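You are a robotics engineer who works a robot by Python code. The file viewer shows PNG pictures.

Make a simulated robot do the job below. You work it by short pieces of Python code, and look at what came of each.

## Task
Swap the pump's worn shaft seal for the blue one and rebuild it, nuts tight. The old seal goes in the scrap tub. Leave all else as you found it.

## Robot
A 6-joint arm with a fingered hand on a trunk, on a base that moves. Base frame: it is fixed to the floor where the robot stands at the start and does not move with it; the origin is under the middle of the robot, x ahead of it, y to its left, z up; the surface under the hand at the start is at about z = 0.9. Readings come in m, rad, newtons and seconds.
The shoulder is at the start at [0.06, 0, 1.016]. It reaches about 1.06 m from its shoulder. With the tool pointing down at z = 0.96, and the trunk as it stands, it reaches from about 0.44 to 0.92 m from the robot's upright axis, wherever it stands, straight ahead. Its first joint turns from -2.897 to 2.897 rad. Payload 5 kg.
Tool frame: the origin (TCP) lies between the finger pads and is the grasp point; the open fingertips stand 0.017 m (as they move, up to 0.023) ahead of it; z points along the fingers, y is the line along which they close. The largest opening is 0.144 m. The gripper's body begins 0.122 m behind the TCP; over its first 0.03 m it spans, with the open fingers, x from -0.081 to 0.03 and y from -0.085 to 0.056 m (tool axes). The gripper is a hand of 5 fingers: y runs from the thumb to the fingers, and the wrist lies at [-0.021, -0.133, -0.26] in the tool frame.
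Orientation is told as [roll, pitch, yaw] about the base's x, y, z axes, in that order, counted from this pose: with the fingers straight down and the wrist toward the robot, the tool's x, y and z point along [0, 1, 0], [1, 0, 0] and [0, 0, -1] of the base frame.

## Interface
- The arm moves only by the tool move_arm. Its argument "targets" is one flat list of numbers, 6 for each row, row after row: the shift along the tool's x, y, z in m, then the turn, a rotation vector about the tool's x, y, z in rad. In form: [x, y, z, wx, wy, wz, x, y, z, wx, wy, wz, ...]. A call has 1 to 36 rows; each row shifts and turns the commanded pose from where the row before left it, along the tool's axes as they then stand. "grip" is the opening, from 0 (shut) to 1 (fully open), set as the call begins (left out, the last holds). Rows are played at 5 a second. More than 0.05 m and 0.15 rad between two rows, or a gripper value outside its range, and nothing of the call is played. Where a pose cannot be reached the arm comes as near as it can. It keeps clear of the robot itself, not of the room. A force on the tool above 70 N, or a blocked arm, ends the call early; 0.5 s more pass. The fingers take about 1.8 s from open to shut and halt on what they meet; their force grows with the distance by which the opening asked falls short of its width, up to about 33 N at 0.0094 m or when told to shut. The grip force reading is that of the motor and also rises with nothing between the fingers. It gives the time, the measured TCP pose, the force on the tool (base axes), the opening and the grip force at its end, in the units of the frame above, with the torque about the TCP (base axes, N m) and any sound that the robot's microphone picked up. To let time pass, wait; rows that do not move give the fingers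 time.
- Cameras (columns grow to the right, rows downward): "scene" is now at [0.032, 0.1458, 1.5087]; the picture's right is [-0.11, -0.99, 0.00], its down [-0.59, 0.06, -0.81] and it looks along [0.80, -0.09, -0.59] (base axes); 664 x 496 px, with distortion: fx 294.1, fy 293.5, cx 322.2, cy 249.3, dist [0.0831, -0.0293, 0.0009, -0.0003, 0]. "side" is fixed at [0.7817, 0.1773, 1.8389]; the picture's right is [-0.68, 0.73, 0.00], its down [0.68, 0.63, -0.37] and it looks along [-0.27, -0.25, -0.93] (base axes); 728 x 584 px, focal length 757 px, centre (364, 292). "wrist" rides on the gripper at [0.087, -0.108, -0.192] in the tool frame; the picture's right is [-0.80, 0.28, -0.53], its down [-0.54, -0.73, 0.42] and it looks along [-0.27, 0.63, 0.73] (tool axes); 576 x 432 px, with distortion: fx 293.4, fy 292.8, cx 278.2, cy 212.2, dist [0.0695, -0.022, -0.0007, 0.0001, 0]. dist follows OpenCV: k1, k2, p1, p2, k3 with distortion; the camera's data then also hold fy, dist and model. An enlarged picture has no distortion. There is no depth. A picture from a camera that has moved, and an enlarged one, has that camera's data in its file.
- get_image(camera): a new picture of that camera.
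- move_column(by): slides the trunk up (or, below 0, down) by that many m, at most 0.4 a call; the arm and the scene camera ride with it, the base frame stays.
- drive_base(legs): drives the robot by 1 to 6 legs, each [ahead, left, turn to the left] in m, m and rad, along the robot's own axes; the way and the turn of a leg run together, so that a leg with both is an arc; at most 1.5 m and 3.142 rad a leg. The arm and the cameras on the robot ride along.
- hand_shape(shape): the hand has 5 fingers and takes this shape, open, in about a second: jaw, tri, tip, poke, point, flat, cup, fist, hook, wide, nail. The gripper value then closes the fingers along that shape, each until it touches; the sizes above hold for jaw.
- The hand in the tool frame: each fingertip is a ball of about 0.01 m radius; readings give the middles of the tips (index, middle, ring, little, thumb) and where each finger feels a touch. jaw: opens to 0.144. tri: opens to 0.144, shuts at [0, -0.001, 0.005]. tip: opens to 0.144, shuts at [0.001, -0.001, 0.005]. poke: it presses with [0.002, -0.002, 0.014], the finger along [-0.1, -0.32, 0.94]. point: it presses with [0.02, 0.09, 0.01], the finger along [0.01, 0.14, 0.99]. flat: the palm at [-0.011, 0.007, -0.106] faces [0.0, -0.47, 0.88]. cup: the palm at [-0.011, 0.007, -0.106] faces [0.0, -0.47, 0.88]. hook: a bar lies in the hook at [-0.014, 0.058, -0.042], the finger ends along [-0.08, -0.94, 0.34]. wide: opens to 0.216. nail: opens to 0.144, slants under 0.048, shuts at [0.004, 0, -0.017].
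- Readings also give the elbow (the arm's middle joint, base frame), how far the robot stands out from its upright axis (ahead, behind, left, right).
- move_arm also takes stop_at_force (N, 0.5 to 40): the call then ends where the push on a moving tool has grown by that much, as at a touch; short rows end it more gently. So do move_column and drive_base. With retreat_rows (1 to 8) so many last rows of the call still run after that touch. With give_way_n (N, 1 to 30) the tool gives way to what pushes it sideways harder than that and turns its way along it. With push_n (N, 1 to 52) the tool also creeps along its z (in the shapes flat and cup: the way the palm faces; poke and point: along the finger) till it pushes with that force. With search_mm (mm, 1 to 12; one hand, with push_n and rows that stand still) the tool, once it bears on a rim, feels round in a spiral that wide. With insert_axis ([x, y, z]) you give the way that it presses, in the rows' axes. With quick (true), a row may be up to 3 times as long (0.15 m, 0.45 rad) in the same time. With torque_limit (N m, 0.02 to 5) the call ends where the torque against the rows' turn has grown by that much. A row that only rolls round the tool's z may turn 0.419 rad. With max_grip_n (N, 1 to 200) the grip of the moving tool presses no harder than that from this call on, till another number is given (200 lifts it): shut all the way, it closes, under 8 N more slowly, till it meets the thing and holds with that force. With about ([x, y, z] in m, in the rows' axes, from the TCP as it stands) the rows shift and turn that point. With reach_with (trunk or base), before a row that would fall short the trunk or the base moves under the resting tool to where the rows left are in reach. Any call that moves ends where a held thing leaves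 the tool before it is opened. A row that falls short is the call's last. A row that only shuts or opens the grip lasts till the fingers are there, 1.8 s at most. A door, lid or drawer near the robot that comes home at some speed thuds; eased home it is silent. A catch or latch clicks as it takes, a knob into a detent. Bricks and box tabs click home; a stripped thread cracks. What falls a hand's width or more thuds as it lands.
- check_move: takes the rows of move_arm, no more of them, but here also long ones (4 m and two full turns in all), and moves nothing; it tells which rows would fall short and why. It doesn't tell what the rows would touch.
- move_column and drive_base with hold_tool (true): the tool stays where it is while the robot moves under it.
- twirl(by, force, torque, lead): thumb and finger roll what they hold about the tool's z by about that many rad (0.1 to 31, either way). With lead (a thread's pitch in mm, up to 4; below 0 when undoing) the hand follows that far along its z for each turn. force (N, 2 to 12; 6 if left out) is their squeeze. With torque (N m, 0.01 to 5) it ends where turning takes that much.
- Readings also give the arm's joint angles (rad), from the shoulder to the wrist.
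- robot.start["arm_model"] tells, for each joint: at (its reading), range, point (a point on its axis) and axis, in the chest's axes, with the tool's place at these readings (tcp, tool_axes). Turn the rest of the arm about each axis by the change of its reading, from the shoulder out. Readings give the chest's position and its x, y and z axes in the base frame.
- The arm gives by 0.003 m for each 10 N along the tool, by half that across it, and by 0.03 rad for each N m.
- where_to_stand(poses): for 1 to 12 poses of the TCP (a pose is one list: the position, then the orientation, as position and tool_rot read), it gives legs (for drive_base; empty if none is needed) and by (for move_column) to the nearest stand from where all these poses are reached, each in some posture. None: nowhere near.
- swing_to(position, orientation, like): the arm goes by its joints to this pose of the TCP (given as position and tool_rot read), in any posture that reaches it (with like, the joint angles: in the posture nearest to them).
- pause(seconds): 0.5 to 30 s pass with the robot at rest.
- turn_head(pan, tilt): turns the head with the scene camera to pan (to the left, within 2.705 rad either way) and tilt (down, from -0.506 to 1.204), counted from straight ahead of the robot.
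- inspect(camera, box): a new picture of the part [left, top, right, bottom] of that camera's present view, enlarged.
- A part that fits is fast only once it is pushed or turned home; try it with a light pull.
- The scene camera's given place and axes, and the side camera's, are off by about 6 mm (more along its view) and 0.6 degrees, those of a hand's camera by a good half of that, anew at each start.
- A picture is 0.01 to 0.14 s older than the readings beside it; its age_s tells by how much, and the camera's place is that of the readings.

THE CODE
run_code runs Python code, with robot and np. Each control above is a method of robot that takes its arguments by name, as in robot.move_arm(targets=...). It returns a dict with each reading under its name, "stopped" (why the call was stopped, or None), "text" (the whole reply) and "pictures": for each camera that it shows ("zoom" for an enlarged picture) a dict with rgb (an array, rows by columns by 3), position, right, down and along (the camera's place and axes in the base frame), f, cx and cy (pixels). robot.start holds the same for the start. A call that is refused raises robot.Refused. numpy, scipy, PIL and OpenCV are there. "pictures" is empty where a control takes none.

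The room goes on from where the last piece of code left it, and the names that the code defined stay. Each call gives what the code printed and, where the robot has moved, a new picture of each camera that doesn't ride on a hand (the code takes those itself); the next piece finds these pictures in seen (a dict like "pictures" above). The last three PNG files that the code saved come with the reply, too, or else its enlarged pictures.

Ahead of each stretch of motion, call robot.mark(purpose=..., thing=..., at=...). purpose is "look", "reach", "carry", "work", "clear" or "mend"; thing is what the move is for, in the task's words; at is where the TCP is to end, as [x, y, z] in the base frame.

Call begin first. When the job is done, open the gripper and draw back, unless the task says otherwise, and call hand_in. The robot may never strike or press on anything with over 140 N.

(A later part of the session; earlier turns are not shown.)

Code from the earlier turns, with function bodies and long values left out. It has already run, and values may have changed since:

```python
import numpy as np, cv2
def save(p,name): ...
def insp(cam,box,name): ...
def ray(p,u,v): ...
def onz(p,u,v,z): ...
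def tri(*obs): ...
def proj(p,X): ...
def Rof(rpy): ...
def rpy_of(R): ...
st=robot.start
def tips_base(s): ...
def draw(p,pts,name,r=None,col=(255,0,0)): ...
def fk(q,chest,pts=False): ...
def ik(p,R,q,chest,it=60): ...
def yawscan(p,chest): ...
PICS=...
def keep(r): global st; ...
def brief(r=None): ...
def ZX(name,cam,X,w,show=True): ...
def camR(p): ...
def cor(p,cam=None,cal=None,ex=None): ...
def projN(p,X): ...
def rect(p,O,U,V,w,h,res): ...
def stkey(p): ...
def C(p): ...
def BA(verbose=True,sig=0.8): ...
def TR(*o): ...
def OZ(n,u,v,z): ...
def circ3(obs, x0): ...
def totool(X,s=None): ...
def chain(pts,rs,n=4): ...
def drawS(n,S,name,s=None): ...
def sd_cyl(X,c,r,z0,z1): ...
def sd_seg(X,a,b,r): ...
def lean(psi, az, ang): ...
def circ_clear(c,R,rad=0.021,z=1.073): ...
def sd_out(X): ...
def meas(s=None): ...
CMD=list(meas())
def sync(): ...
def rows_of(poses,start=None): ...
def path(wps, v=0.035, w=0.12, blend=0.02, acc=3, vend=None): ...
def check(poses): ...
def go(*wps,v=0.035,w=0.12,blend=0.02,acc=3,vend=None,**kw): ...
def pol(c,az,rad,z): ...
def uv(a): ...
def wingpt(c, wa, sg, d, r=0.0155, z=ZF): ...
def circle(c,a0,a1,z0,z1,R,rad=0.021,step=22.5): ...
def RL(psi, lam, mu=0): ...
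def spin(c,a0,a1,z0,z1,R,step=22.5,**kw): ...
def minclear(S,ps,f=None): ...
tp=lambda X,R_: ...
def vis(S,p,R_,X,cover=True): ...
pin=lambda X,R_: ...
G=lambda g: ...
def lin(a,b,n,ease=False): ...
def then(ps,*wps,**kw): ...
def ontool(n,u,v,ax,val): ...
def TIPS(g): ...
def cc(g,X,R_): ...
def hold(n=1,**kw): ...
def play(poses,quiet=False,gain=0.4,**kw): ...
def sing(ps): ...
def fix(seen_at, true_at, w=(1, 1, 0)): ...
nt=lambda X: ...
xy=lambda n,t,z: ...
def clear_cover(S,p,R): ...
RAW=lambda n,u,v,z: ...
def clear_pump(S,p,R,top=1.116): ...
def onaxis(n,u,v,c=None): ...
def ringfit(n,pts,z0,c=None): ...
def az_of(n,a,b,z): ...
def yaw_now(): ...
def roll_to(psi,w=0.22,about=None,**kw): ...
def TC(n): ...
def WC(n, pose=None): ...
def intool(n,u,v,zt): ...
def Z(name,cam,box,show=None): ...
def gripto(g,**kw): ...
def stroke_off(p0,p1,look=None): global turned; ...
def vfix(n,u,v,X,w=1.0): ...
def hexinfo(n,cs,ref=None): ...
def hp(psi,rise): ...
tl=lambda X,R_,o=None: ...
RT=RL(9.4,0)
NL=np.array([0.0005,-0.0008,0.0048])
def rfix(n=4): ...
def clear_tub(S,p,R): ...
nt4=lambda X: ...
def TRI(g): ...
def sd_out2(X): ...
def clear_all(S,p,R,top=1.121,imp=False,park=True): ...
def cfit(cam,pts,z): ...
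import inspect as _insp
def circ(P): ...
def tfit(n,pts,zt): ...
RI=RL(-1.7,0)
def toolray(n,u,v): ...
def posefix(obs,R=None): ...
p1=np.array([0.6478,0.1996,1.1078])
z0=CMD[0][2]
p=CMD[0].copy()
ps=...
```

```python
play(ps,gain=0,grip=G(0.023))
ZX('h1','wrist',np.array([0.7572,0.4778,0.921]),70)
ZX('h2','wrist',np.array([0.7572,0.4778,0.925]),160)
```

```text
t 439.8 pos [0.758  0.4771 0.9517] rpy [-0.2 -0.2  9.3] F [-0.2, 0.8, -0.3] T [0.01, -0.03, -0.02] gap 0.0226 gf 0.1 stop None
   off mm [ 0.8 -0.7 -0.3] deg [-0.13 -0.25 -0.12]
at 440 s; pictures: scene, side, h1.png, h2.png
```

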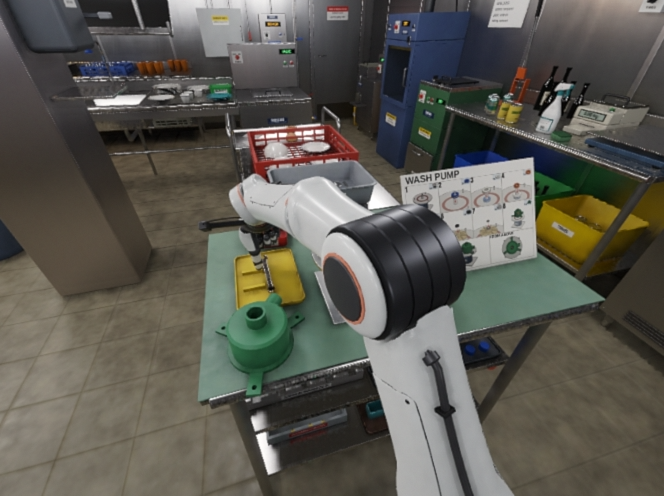

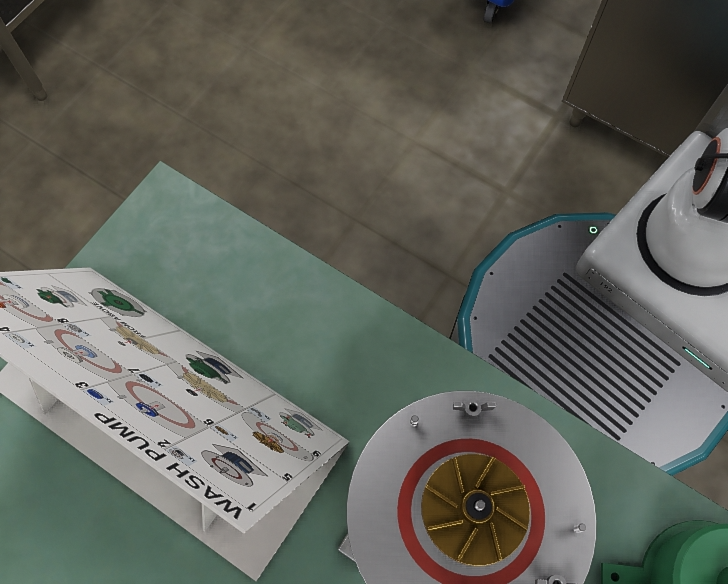

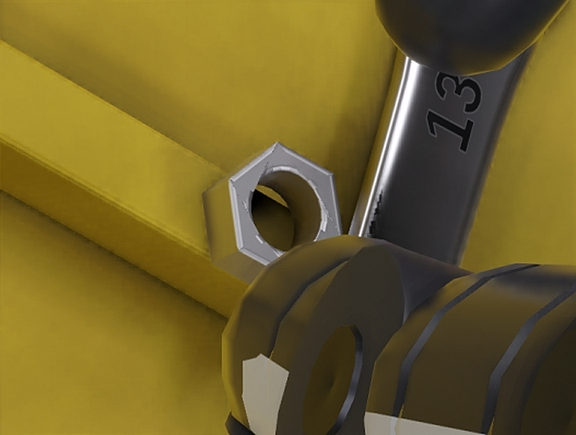

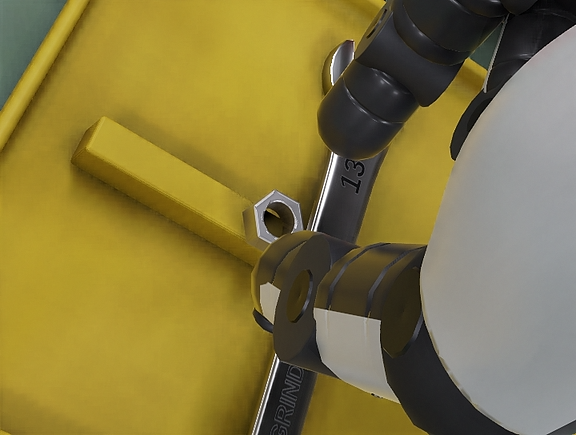

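```python
for zt in (0.030,0.0315):
    P=np.array([intool('h1',u,v,zt) for u,v in [(239,251),(229,179),(278,141),(333,176)]])[:,:2]
    c=(P[0]+P[3])/2;print(zt,c,np.linalg.norm(P-c,axis=1),np.degrees(np.arctan2(*(P-c).T[::-1])), intool('h1',286,210,zt))
print([ (k,PICS[k]['cmd'][0]) for k in ('l1z','l2z','l3z','m1w','m2w') if 'cmd' in PICS[k]])
```

```text
0.03 [-0.0009  0.0003] [0.0075 0.0077 0.0079 0.0075] [-61.3012  -0.1558  59.6393 118.6988] [-0.0007  0.0005  0.03  ]
0.0315 [-0.0015  0.001 ] [0.0075 0.0077 0.0079 0.0075] [-61.3012  -0.1558  59.6393 118.6988] [-0.0012  0.0012  0.0315]
[('l1z', array([0.7563, 0.4808, 0.9548])), ('l2z', array([0.7572, 0.4778, 0.924 ])), ('l3z', array([0.7572, 0.4778, 0.924 ])), ('m1w', array([0.6488, 0.2004, 1.1378])), ('m2w', array([0.6482, 0.2001, 1.1322]))]
at 440 s; pictures: none, as the robot has not moved
```

```python
d=RT@np.array([-0.0015,0.0013,0]);pg=np.array([0.7572,0.4778,0.9236])+d
robot.mark(purpose='reach',thing='hex nut',at=list(pg))
play(path([(pg+[0,0,0.016],RT),(pg,RT)],v=0.012),gain=0,stop_at_force=3)
gripto(0,max_grip_n=8)
brief();print(st['touch'])
ZX('h3','wrist',CMD[0]+[0,0,-0.003],60)
```

```text
t 441.5 pos [0.7593 0.4762 0.9221] rpy [-0.2 -0.1  9.3] F [0.4, -0.7, -0.7] T [-0.03, 0.02, 0.01] gap 0.0228 gf 0.1 stop None
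   off mm [ 0.6 -0.3 -1.5] deg [-0.15 -0.14 -0.12]
t 442.8 pos [0.7593 0.4763 0.9221] rpy [-0.2 -0.1  9.3] F [0.0, 0.2, 0.2] T [0.0, 0.01, 0.0] gap 0.0089 gf 7.7 stop None
[[0.0014, 0.0028, 0.0054], None, None, None, [0.0015, -0.0088, 0.004]]
at 443 s; pictures: scene, side, h3.png
```

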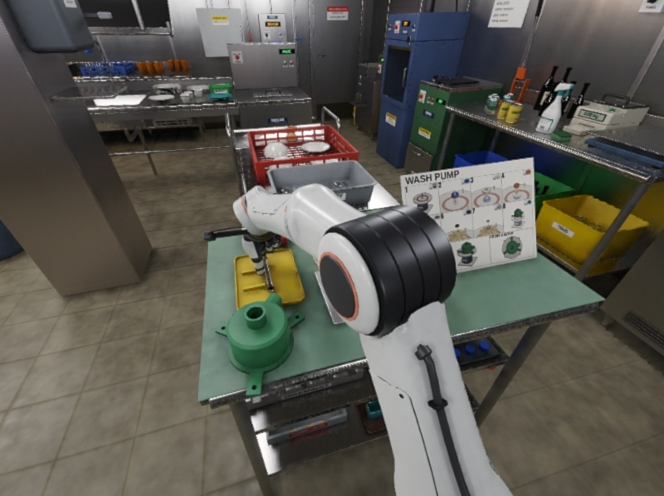

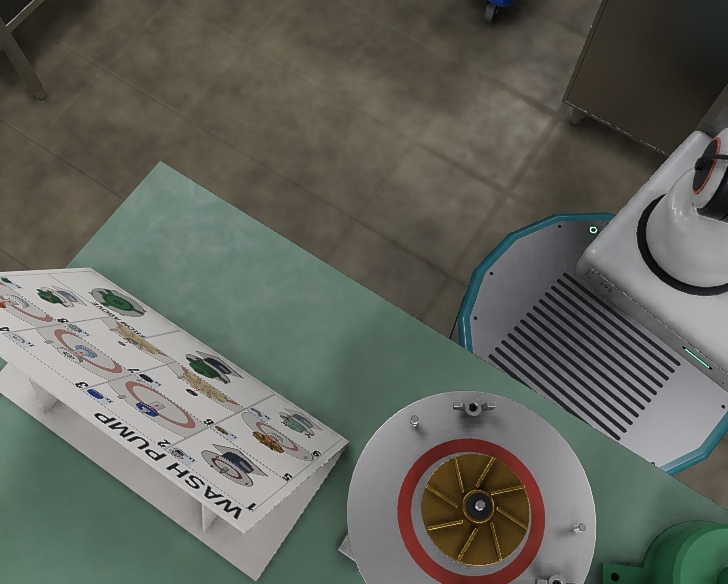

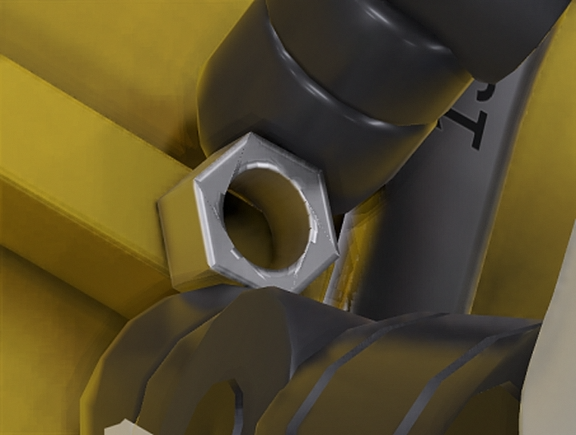

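```python
for zt in (0.0,0.0015):
    P=np.array([intool('h3',u,v,zt) for u,v in [(210,267),(194,176),(251,131),(322,170),(339,256)]])[:,:2]
    c,r=circ(P);print(zt,c,r,np.degrees(np.arctan2(*(P-c).T[::-1])), intool('h3',267,216,zt))
NL=np.array([0.0012,-0.0020,0.0])
p=CMD[0].copy()
SH2=np.array([0.6471,0.2006])
R98=RL(98,0)
def over(psi,z): 
    R=RL(psi,0);return (np.r_[SH2,z]-R@NL,R)
wps=[(p+[0,0,0.05],RT),(np.array([0.745,0.45,1.09]),RL(25,0)),(np.array([0.69,0.30,1.17]),RL(65,0)),over(98,1.17),over(98,1.139)]
ps=path(wps,v=0.035,w=0.13,blend=0.03)
print(len(ps),[round(float(minclear(TIPS(0.012),[q],lambda S,p,R:clear_all(S,p,R,imp=True))),1) for q in ps]);check(ps);print(sing(ps))
```

```text
0.0 [ 0.0028 -0.0026] 0.007499278011572214 [-63.1333  -1.685   56.8487 117.1757 176.9878] [ 0.0029 -0.0025  0.    ]
0.0015 [ 0.0022 -0.0018] 0.007555100683385728 [-63.1333  -1.685   56.8487 117.1757 176.9878] [ 0.0022 -0.0017  0.0015]
18 [86.6, 89.8, 94.4, 99.5, 103.2, 100.2, 88.4, 73.3, 64.7, 52.0, 39.3, 28.2, 16.6, 6.6, -2.6, -8.9, -15.6, -18.7]
check: every row is in reach
fingertips at the last pose, as now bent (base frame): [[0.645, 0.214, 1.132], [0.661, 0.199, 1.208], [0.684, 0.198, 1.219], [0.7, 0.2, 1.228], [0.651, 0.185, 1.134]]
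min s,q2,q6 [0.053 0.291 0.653]
None
at 443 s; pictures: scene, side
```

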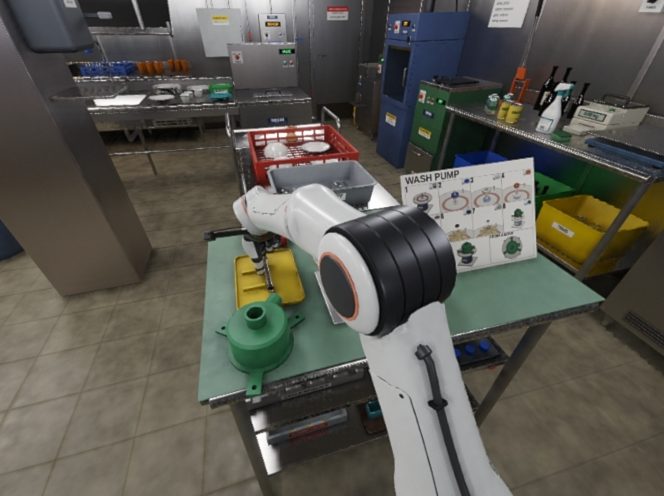

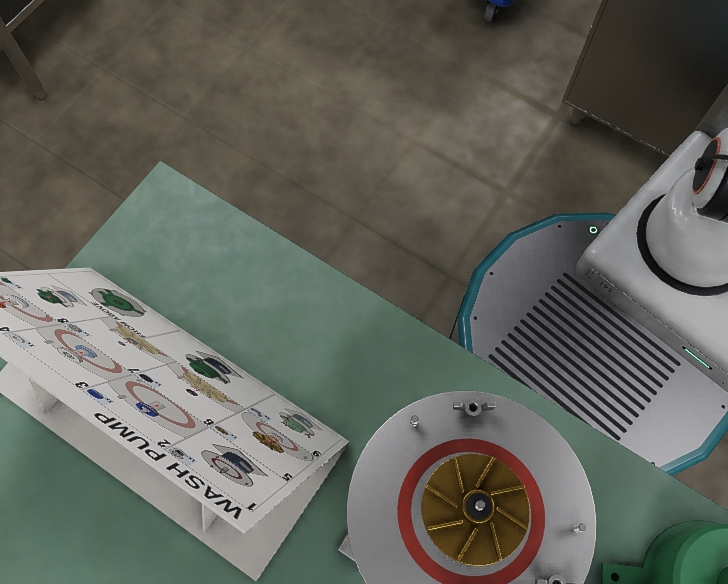

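```python
NL=np.array([0.0024,-0.0021,0.0])
wps=[(p+[0,0,0.05],RT),(np.array([0.745,0.45,1.09]),RL(25,0)),(np.array([0.69,0.30,1.17]),RL(65,0)),over(98,1.17),over(98,1.141)]
ps=path(wps,v=0.035,w=0.13,blend=0.03)
cl=[round(float(minclear(TIPS(0.012),[q],clear_all)),1) for q in ps];print(cl)
print(np.round([q[0] for q in ps[-7:]],3))
if min(cl[:-2])>5:
    robot.mark(purpose='carry',thing='hex nut',at=list(over(98,1.124)[0]))
    play(ps,gain=0)
    ZX('h4','wrist',np.r_[SH2,1.127],70)
    ZX('h4s','scene',np.r_[SH2,1.125],50)
```

```text
[86.6, 89.8, 94.4, 99.4, 103.2, 100.3, 88.8, 73.6, 64.9, 52.4, 39.8, 28.7, 17.2, 7.1, -1.9, -8.5, -14.6, -18.4]
[[0.686 0.291 1.169]
 [0.677 0.27  1.17 ]
 [0.668 0.249 1.17 ]
 [0.659 0.227 1.17 ]
 [0.652 0.21  1.165]
 [0.649 0.203 1.152]
 [0.649 0.203 1.141]]
at 443 s; pictures: none, as the robot has not moved
```

```python
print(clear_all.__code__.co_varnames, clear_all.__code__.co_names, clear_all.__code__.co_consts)
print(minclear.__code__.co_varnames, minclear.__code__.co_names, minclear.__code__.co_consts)
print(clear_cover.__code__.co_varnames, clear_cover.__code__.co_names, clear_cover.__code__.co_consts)
S=TIPS(0.012)
q=ps[-1]
d=[float(np.min(clear_all(S[i:i+1],q[0],q[1]))) for i in range(len(S))]
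for i in np.argsort(d)[:5]: print(i,round(d[i],4),S[i],q[0]+q[1]@S[i,:3])
```

```text
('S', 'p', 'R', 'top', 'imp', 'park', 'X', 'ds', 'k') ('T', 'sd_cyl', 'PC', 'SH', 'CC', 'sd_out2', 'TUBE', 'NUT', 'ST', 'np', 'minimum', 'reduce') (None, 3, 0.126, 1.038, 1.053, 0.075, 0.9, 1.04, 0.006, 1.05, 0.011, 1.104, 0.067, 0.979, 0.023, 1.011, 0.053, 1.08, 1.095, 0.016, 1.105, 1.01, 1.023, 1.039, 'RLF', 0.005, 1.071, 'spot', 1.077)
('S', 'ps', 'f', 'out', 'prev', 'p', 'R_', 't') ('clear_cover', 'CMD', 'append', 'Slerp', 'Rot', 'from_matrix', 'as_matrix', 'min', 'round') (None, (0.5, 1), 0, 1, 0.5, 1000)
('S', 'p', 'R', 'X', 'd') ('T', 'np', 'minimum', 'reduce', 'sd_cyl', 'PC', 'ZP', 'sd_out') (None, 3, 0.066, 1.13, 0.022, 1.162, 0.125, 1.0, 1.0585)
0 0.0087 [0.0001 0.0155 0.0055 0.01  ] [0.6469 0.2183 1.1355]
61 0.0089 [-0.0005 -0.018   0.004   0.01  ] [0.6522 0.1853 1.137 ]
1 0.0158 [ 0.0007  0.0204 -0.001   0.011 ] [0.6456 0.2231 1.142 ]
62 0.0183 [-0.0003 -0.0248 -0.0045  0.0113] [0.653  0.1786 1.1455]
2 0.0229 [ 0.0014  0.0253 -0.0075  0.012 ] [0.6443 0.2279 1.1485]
at 443 s; pictures: none, as the robot has not moved
```

```python
c=minclear(TIPS(0.012),ps,clear_all);print(c)
if c>5:
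    robot.mark(purpose='carry',thing='hex nut',at=list(over(98,1.124)[0]))
    play(ps,gain=0)
    ZX('h4','wrist',np.r_[SH2,1.127],70)
    ZX('h4s','scene',np.r_[SH2,1.125],50)
```

```text
8.7
t 446.9 pos [0.6482 0.2021 1.1416] rpy [-0.2 -0.2 98. ] F [-0.5, -0.3, 0.5] T [0.0, -0.01, -0.03] gap 0.0069 gf 7.8 stop None
   off mm [-1.  -0.9  0.6] deg [ 0.2  -0.2  -0.02]
    touch: [[0.0023, 0.003, 0.0055], -, -, -, [0.0003, -0.0097, 0.0054]]
at 447 s; pictures: scene, side, h4.png, h4s.png
```

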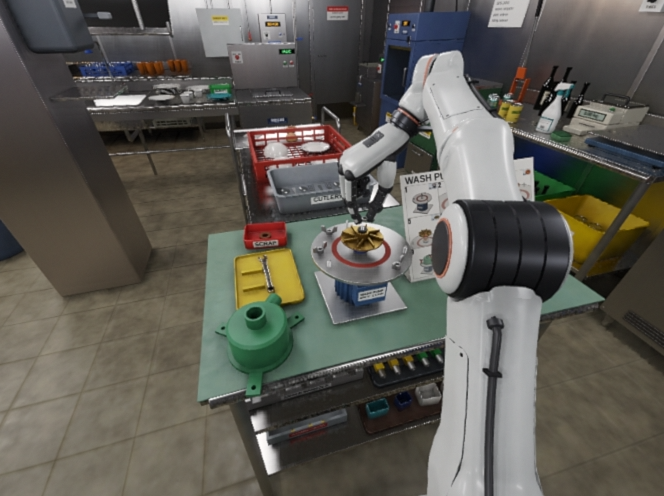

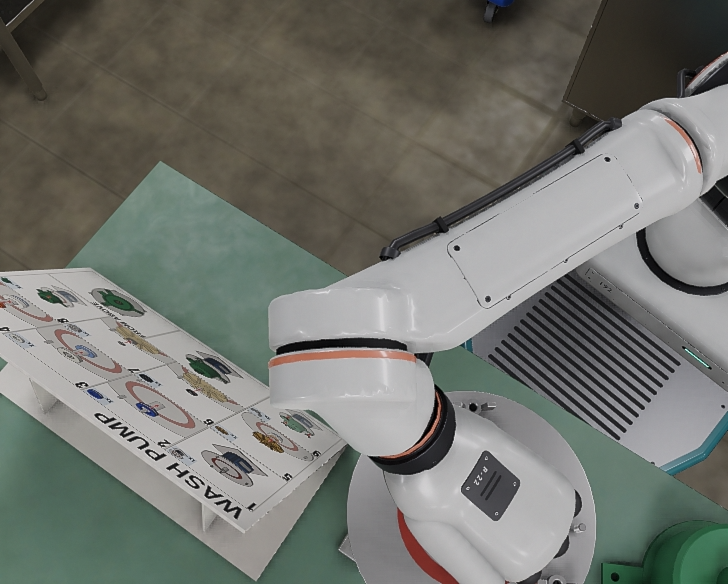

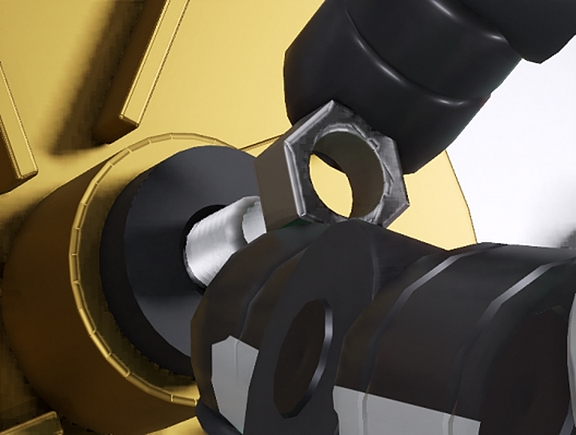

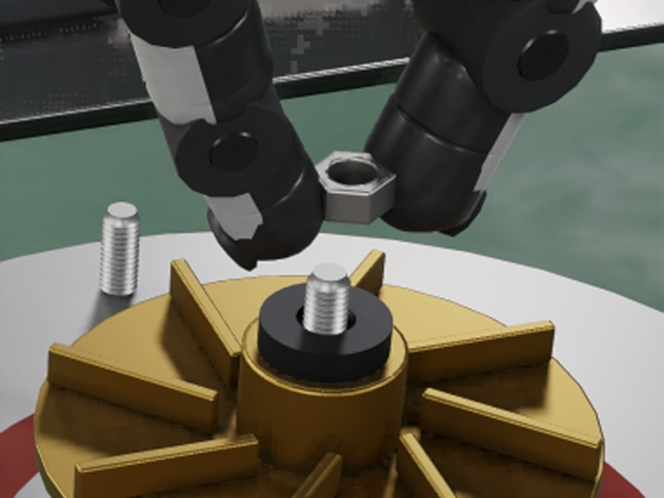

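```python
cs=[(300,220),(285,140),(333,99),(395,141),(409,205)]
for zt in (0.0,0.0015):
    P=np.array([intool('h4',u,v,zt) for u,v in cs])[:,:2]
    c,r=circ(P);print(zt,c,r,np.linalg.norm(P-c,axis=1),np.degrees(np.arctan2(*(P-c).T[::-1])), intool('h4',346,172,zt))
z0=CMD[0][2]
print('washer',tfit('h4',[(128,240),(137,195),(163,160),(205,146),(245,153),(137,290),(160,330),(188,355)],z0-1.110))
print('hub',tfit('h4',[(72,240),(85,190),(120,152),(170,136),(215,140),(80,305),(105,360),(150,392),(190,401)],z0-1.104))
print('scene: shaft',OZ('h4s',327,271,1.1206),'washer',OZ('h4s',326,315,1.110))
for z in (1.139,1.140,1.141,1.142): print(z,OZ('h4s',353,171,z))
print(CMD[0]+CMD[1]@NL, meas()[0]+meas()[1]@NL)
```

```text
0.0 [ 0.0035 -0.0027] 0.007413387821094028 [0.0074 0.0074 0.0076 0.0071 0.0076] [-66.3168  -1.8423  57.5591 122.4193 174.6903] [ 0.0036 -0.0025 -0.    ]
0.0015 [ 0.0029 -0.0019] 0.0074685711487056505 [0.0074 0.0074 0.0077 0.0072 0.0076] [-66.3168  -1.8423  57.5591 122.4193 174.6903] [ 0.003  -0.0017  0.0015]
washer (array([ 0.0005, -0.0017]), np.float64(0.0118), array([-0.1,  0.1,  0.3,  0. , -0.2, -0.2, -0. ,  0.2]))
hub (array([ 0.0014, -0.0021]), np.float64(0.0147), array([-0.1,  0.1,  0. , -0.2,  0.1, -0.3,  0.3,  0.1, -0.2]))
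scene: shaft [0.6472 0.201  1.1206] washer [0.6491 0.2    1.11  ]
1.139 [0.6505 0.197  1.139 ]
1.14 [0.6489 0.1975 1.14  ]
1.141 [0.6473 0.1979 1.141 ]
1.142 [0.6457 0.1983 1.142 ]
[0.6471 0.2006 1.141 ] [0.6461 0.1997 1.1416]
at 447 s; pictures: none, as the robot has not moved
```

```python
p=CMD[0]+[0.0027,0.0021,0]
play([(np.array([p[0],p[1],1.136]),R98),(np.array([p[0],p[1],1.130]),R98),(np.array([p[0],p[1],1.1275]),R98)],gain=0,stop_at_force=2.5)
ZX('h5','wrist',np.r_[SH2,1.122],70)
ZX('h5s','scene',np.r_[SH2,1.122],40)
```

```text
t 448.0 pos [0.653  0.206  1.1272] rpy [ 0.   0.1 98. ] F [0.3, 0.0, 0.2] T [0.0, -0.04, 0.03] gap 0.0069 gf 7.7 stop None
   off mm [ 1.1  0.9 -0.3] deg [-0.06 -0.01 -0.02]
    touch: [[0.002, 0.0033, 0.0066], -, -, -, [0.0015, -0.0103, 0.0052]]
at 448 s; pictures: scene, side, h5.png, h5s.png
```

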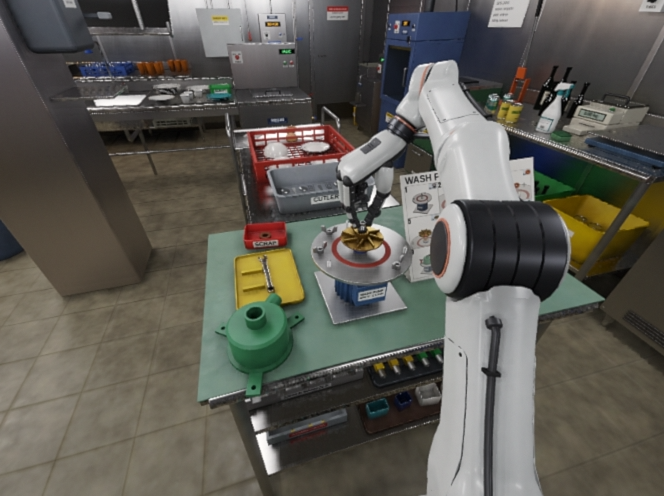

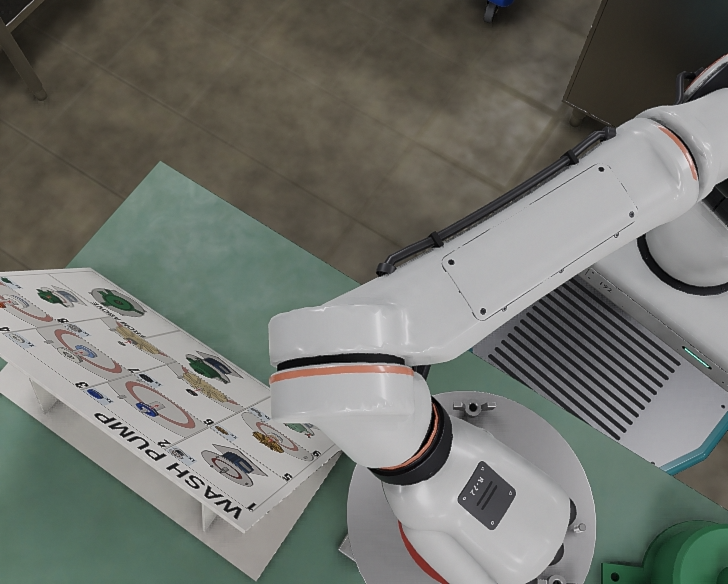

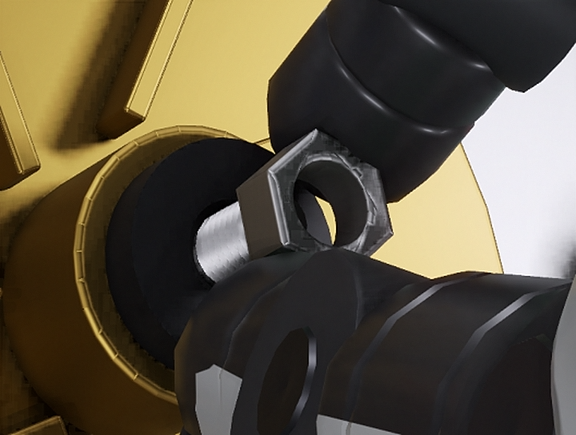

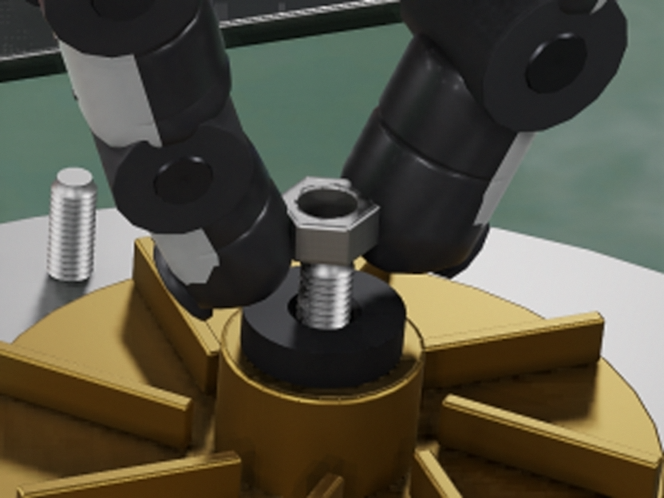

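```python
cs=[(285,246),(269,168),(317,128),(378,168),(393,233)]
z0=CMD[0][2]
P=np.array([intool('h5',u,v,0.0) for u,v in cs])[:,:2];c,r=circ(P);print(c,r,intool('h5',331,200,0))
print('washer',tfit('h5',[(133,235),(142,187),(170,152),(215,137),(255,146),(143,287),(165,325)],z0-1.110))
print('hub',tfit('h5',[(80,235),(92,183),(128,143),(180,128),(225,134),(88,303),(115,360),(160,395)],z0-1.104))
print('thread foot',intool('h5',222,248,z0-1.110))
for z in (1.127,1.128,1.129,1.130): print(z,OZ('h5s',328,202,z))
```

```text
[ 0.0035 -0.0026] 0.007335511814795323 [ 0.0035 -0.0024  0.    ]
washer (array([ 0.0048, -0.0034]), np.float64(0.0115), array([-0.1,  0. ,  0.1,  0. , -0.1, -0.1,  0.1]))
hub (array([ 0.0046, -0.0037]), np.float64(0.0147), array([-0.2,  0.2,  0.2, -0.1, -0.1, -0.3,  0.2,  0.1]))
thread foot [ 0.0057 -0.0041  0.0175]
1.127 [0.6504 0.2004 1.127 ]
1.128 [0.6488 0.2008 1.128 ]
1.129 [0.6473 0.2012 1.129 ]
1.13 [0.6457 0.2016 1.13  ]
at 448 s; pictures: none, as the robot has not moved
```

```python
p=CMD[0]+[-0.0007,-0.0004,0]
play([(np.array([p[0],p[1],z]),R98) for z in (1.1262,1.1245,1.1228,1.1212,1.1200)],gain=0,stop_at_force=2.5)
print(CMD[0])
ZX('h6','wrist',np.r_[SH2,1.118],70)
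ZX('h6s','scene',np.r_[SH2,1.118],40)
```

```text
t 449.6 pos [0.6508 0.204  1.1217] rpy [ 0.   0.1 98. ] F [0.0, 0.2, 1.3] T [-0.01, -0.01, -0.01] gap 0.0067 gf 7.8 stop stopped in row 5: the force on the tool changed by as much as was asked; the commanded pose now lies on the row's line, as far along as the tool got
   off mm [-0.4 -0.7  1.7] deg [-0.06 -0.01 -0.02]
    touch: [[0.0023, 0.0034, 0.006], -, -, -, [0.0018, -0.0096, 0.0043]]
[0.6512 0.2047 1.1217]
at 450 s; pictures: scene, side, h6.png, h6s.png
```

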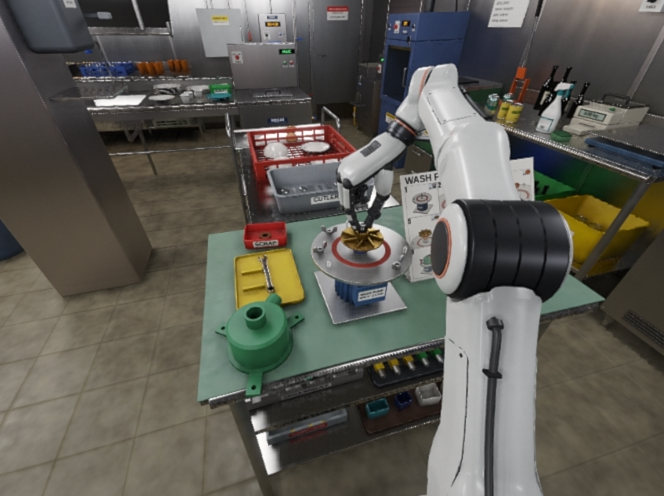

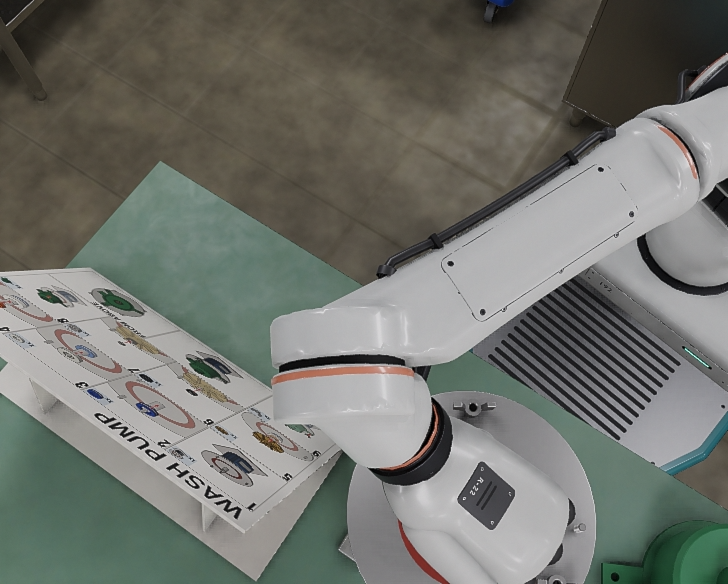

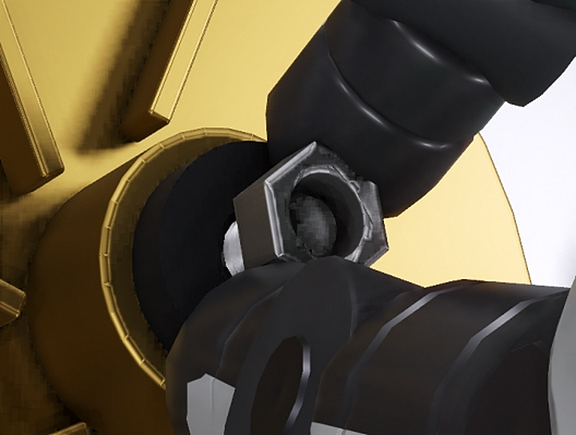

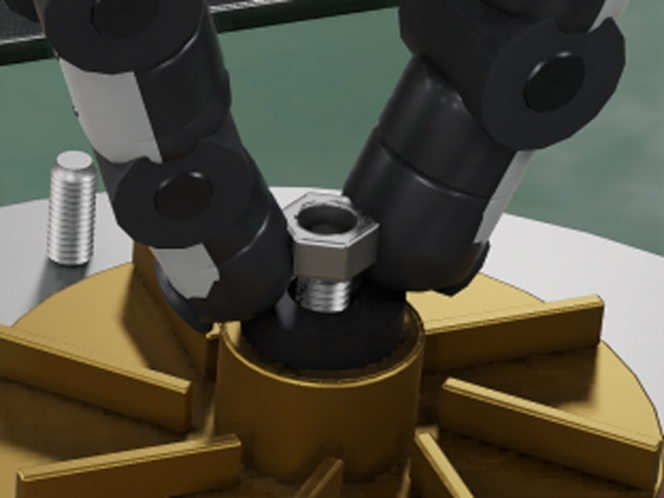

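```python
def hz(n,u,v,xy=(0.6472,0.201)):
    a=OZ(n,u,v,1.10);b=OZ(n,u,v,1.14);t=np.dot(np.array(xy)-a[:2],(b-a)[:2])/np.dot((b-a)[:2],(b-a)[:2]);return a+t*(b-a)
print(hz('h6s',327,217), hz('h4s',327,271), hz('h4s',326,315))
for k in ['h7s','h8s','h9s','i1s','j1','j3']:
    print(k,PICS[k]['rgb'].shape,PICS[k].get('cmd',[None])[0])
from PIL import Image
Image.fromarray(np.hstack([PICS[k]['rgb'][:400,100:500] for k in ['i1s','j1','j3']])).save('old.png')
```

```text
[0.6472 0.201  1.1236] [0.6472 0.201  1.1206] [0.6471 0.2005 1.1113]
h7s (498, 664, 3) None
h8s (498, 664, 3) None
h9s (498, 664, 3) [0.6497 0.1981 1.1082]
i1s (498, 664, 3) [0.6482 0.2008 1.1265]
j1 (498, 664, 3) [0.6478 0.2014 1.1246]
j3 (498, 664, 3) [0.6478 0.2014 1.1258]
at 450 s; pictures: old.png
```

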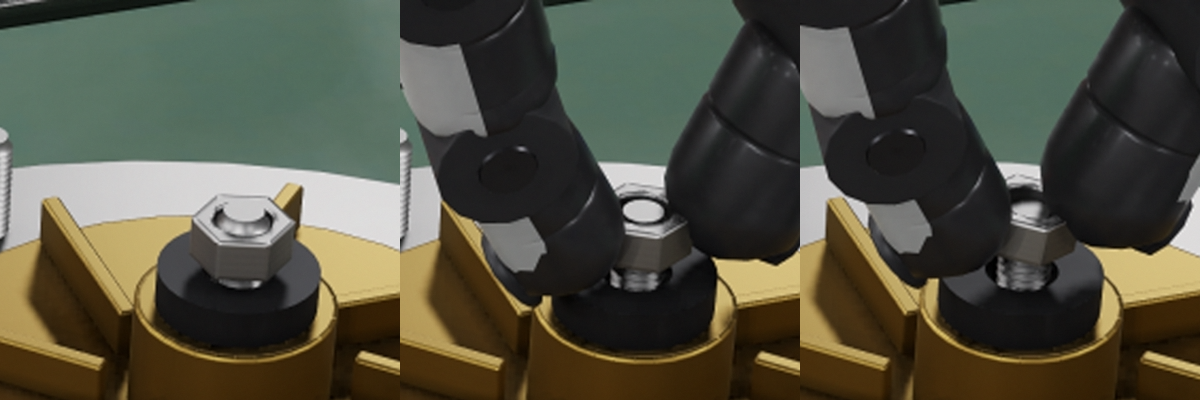

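```python
ax=CMD[0]+CMD[1]@np.array([0.0032,-0.0022,0]);print('axis by CMD',ax)
AX=ax[:2].copy()
NL=np.array([0.0006,-0.0010,0.0])
def hq(psi,z):
    R=RL(psi,0);return (np.r_[AX,z]-R@NL,R)
robot.mark(purpose='work',thing='hex nut',at=list(hq(-82,1.122)[0]))
gripto(0.020)
play([hq(98,1.1228)],gain=0,quiet=True)
ZX('h7s','scene',np.r_[SH2,1.118],40)
gripto(0,max_grip_n=8)
print(st['finger_gap'],st['grasp_force'],st['touch'],st['ft_force'])
ZX('h7','wrist',np.r_[SH2,1.118],70)
```

```text
axis by CMD [0.6483 0.2021 1.1217]
0.008 7.9 [[0.0018, 0.0042, 0.0059], None, None, None, [-0.0006, -0.0088, 0.005]] [-0.2, -1.5, 1.6]
at 454 s; pictures: scene, side, h7s.png, h7.png
```

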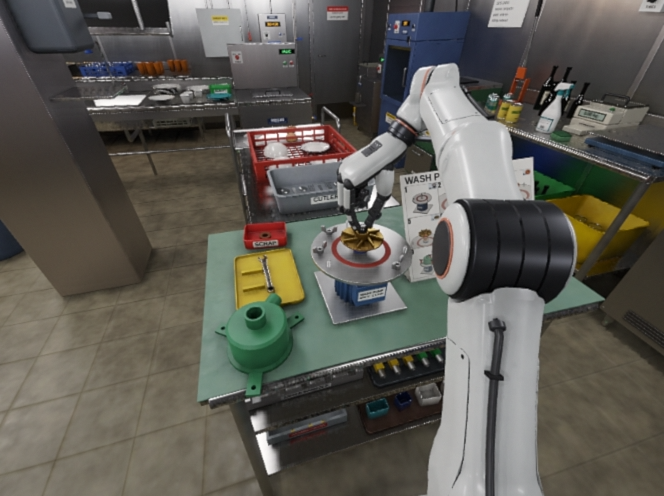

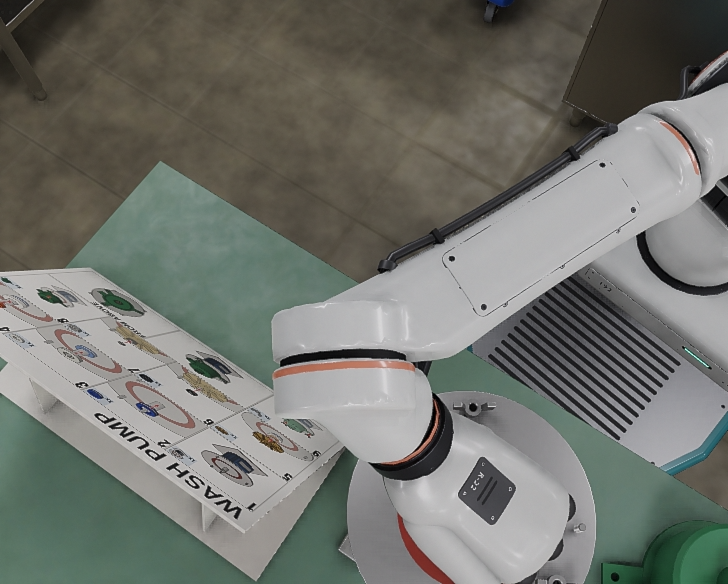

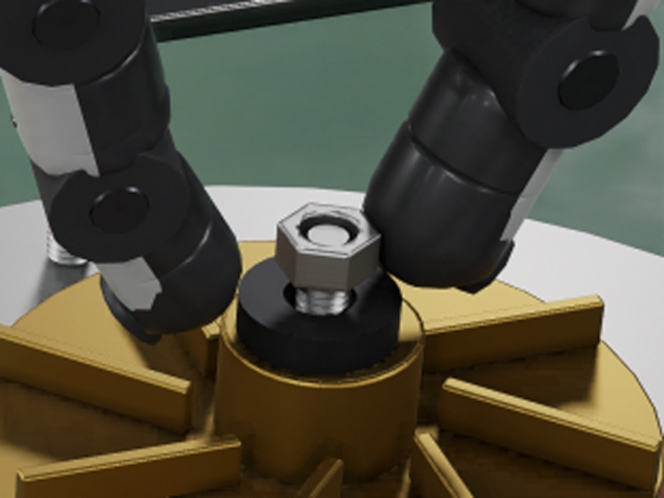

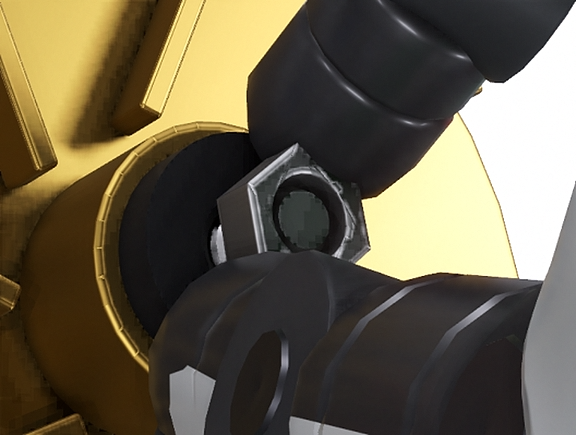

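```python
for zt in (0.001,0.002,0.003):
    P=np.array([intool('h7',u,v,zt) for u,v in [(249,182),(298,143),(357,185),(371,248)]])[:,:2]
    print(zt,circ(P),intool('h7',309,213,zt),intool('h7',303,215,zt+0.0012))
print(hz('h7s',329,229),hz('h7s',326,234))
print(CMD[0],meas()[0])
```

```text
0.001 (array([ 0.0015, -0.0026]), np.float64(0.0074275231032616676)) [ 0.0017 -0.0021  0.001 ] [ 0.0017 -0.002   0.0022]
0.002 (array([ 0.0011, -0.0021]), np.float64(0.007464200125110953)) [ 0.0012 -0.0015  0.002 ] [ 0.0013 -0.0014  0.0032]
0.003 (array([ 0.0007, -0.0015]), np.float64(0.007500877146960257)) [ 0.0008 -0.001   0.003 ] [ 0.0008 -0.0009  0.0042]
[0.6471 0.2005 1.1215] [0.6472 0.2009 1.1206]
[0.6488 0.2032 1.1228] [0.6495 0.2039 1.1229]
at 454 s; pictures: none, as the robot has not moved
```

```python
NL=np.array([0.001,-0.0016,0.0])
AX=(CMD[0]+CMD[1]@NL)[:2];print(AX)
play([hq(98,1.1221)],gain=0,quiet=True)
roll_to(-82,w=0.22,torque_limit=0.15)
print(st['stopped'],st.get('sound'))
ZX('h8','wrist',np.r_[SH2,1.118],70)
gripto(0.021)
roll_to(98,w=0.36)
ZX('h8s','scene',np.r_[SH2,1.118],40)
print(CMD[0],AX)
```

```text
[0.648  0.2014]
roll -82.0 t 458.1 F [-1.3, -1.8, 2.3] Tz 0.01 gap 0.0082 off [-0.4  0.4  1.1] None [[0.0002, 0.0063, 0.0087], [0.0005, -0.0081, 0.0054]]
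None None
roll 98.0 t 462.6 F [-0.4, 0.1, 0.8] Tz 0.01 gap 0.0227 off [1.3 0.5 1.5] None []
[0.6488 0.2032 1.1221] [0.648  0.2014]
at 463 s; pictures: scene, side, h8.png, h8s.png
```

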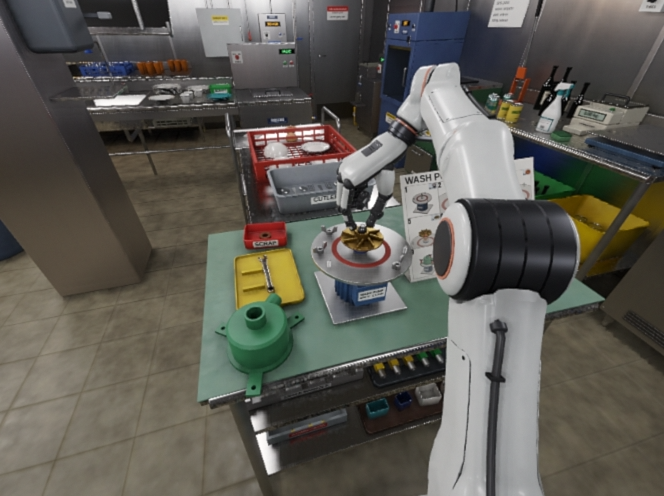

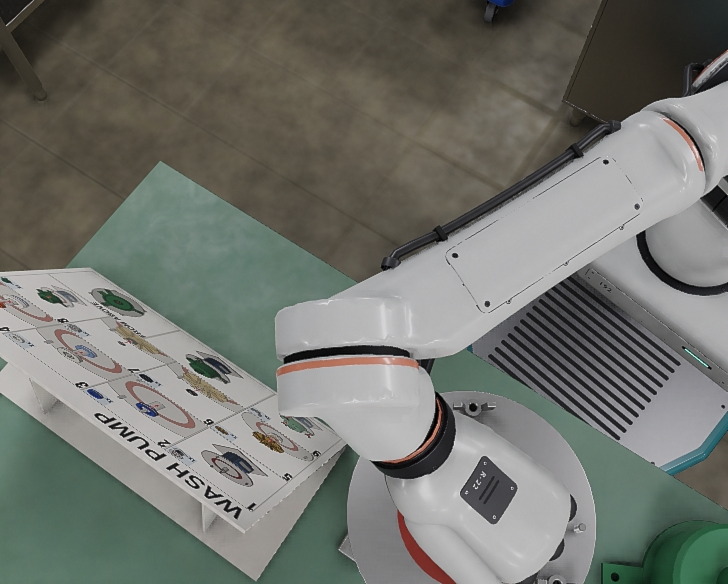

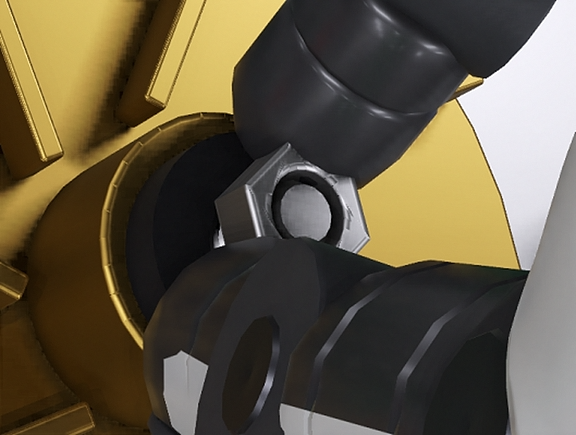

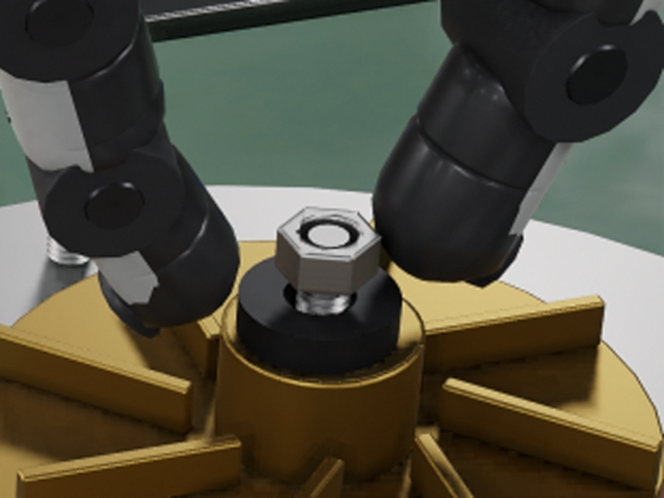

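```python
def stroke_on(tq=0.12,g=8,w=0.24,look=None,back=True):
    gripto(0,max_grip_n=g)
    print(' grip',st['finger_gap'],st['grasp_force'],st['ft_force'],[t for t in st['touch'] if t])
    roll_to(-82,w=w,torque_limit=tq)
    if st['stopped']: 
        print(st['stopped']);return False
    if back:
        gripto(0.021)
        roll_to(98,w=0.38)
        if look: ZX(look,'scene',np.r_[SH2,1.118],40)
    return True
n_on=1
for i in range(3):
    ok=stroke_on(look='h9s' if i==2 else None)
    if not ok: break
    n_on+=1
print(n_on)
ZX('h9','wrist',np.r_[SH2,1.118],70)
```

```text
grip 0.0118 7.4 [0.3, 0.4, 0.4] [[0.0007, 0.0041, 0.0075], [0.0018, -0.0104, 0.005]]
roll -82.0 t 467.2 F [-3.1, -2.2, -0.1] Tz -0.02 gap 0.0116 off [-1.2 -1.1  1.5] None [[0.0007, 0.0047, 0.006], [0.0016, -0.0092, 0.0041]]
roll 98.0 t 471.5 F [0.1, -0.3, -0.5] Tz 0.04 gap 0.0211 off [1.6 1.6 0.5] None []
 grip 0.0099 8.3 [0.5, -1.8, 1.6] [[0.0011, 0.0072, 0.0081], [0.0005, -0.0092, 0.006]]
roll -82.0 t 476.3 F [-2.9, -1.2, 0.4] Tz -0.03 gap 0.0093 off [-1.4  0.4  0.1] None [[0.0008, 0.0063, 0.0056], [0.0007, -0.0078, 0.0037]]
roll 98.0 t 480.9 F [-0.2, -0.2, 0.0] Tz -0.02 gap 0.0208 off [1.4 1.7 0.1] None []
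 grip 0.0093 6.8 [0.0, -0.8, -0.2] [[0.0003, 0.0042, 0.0077], [0.0008, -0.01, 0.0049]]
roll -82.0 t 485.4 F [-1.9, -1.3, 1.7] Tz 0.0 gap 0.0092 off [-0.5  0.2 -0.1] None [[0.0014, 0.0058, 0.0066], [0.0014, -0.0079, 0.0053]]
roll 98.0 t 489.9 F [-0.4, 0.1, 0.6] Tz 0.0 gap 0.0211 off [ 0.7  1.2 -1.2] None []
4
at 490 s; pictures: scene, side, h9s.png, h9.png
```

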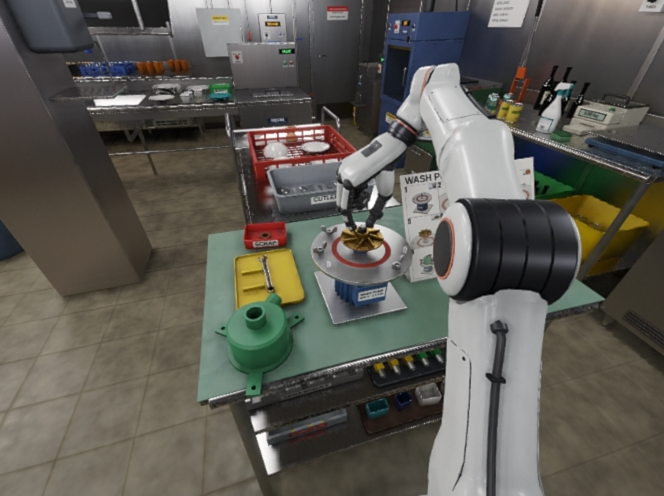

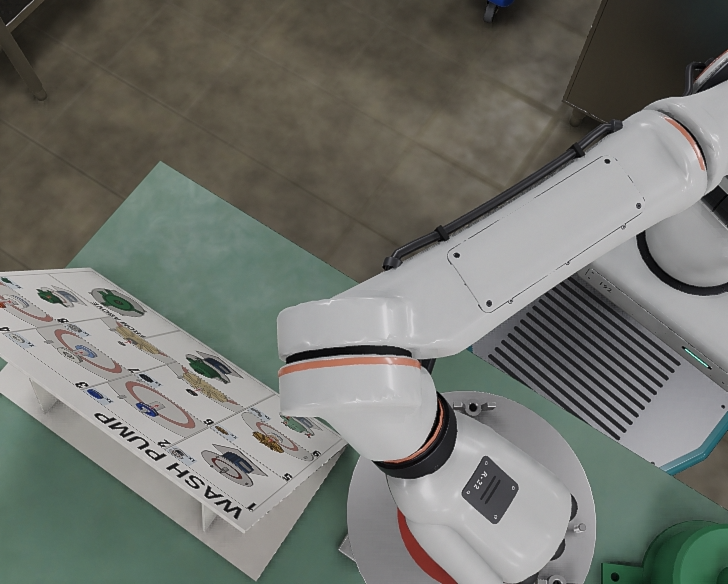

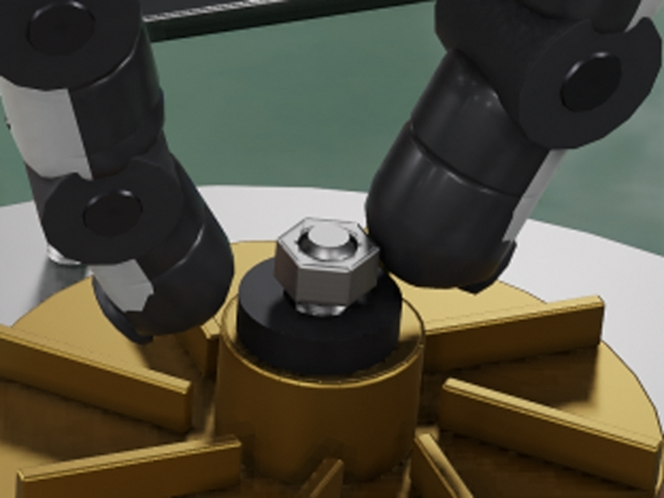

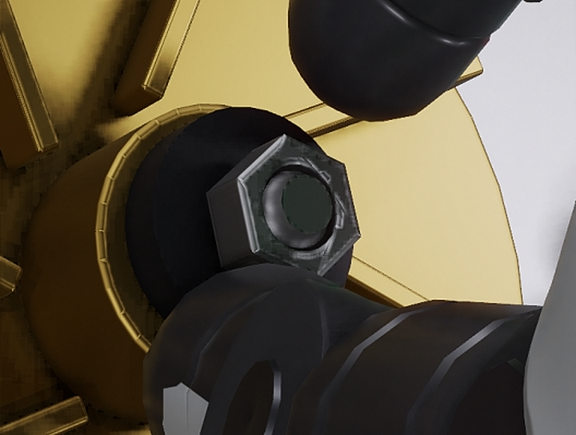

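```python
print(intool('h9',307,203,0.002),hz('h9s',327,241))
AX=AX+[-0.0005,-0.0007]
play([hq(98,1.1221)],gain=0,quiet=True)
for i in range(3):
    ok=stroke_on(look='h9s' if i==2 else None)
    if not ok: break
    n_on+=1
print(n_on)
ZX('h9','wrist',np.r_[SH2,1.118],70)
```

```text
[ 0.002  -0.0027  0.002 ] [0.6471 0.2006 1.1195]
 grip 0.0115 6.4 [0.8, -1.6, 0.8] [[0.0011, 0.0057, 0.0078], [0.0001, -0.0097, 0.006]]
roll -82.0 t 494.9 F [-0.6, -0.7, 2.0] Tz 0.04 gap 0.0084 off [0.2 0.2 1. ] None [[0.0009, 0.006, 0.0069], [0.0011, -0.0096, 0.0073]]
roll 98.0 t 499.5 F [0.5, -0.7, -0.7] Tz 0.0 gap 0.0211 off [-0.3 -0.4  0.9] None []
 grip 0.0095 7.9 [0.6, -0.7, 1.0] [[0.001, 0.0053, 0.0076], [0.001, -0.0086, 0.0069]]
roll -82.0 t 504.0 F [-2.4, 1.0, 0.7] Tz -0.02 gap 0.0079 off [-0.6  1.2  1.2] None [[0.0009, 0.0053, 0.007], [0.0004, -0.0083, 0.0064]]
roll 98.0 t 508.7 F [-0.3, 0.3, 1.1] Tz -0.03 gap 0.0207 off [0.4 0.7 0.9] None []
 grip 0.0095 7.7 [-0.2, -0.6, 1.4] [[0.0009, 0.0052, 0.0072], [0.0013, -0.0096, 0.007]]
roll -82.0 t 513.5 F [-0.1, -1.3, 3.2] Tz 0.0 gap 0.0098 off [-0.4  1.5  1.2] None [[0.0001, 0.0063, 0.0082], [0.001, -0.0077, 0.0077]]
roll 98.0 t 518.2 F [1.0, -0.9, 0.0] Tz -0.01 gap 0.0199 off [-0.2 -0.4  0.4] None []
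7
at 518 s; pictures: scene, side, h9s.png, h9.png
```

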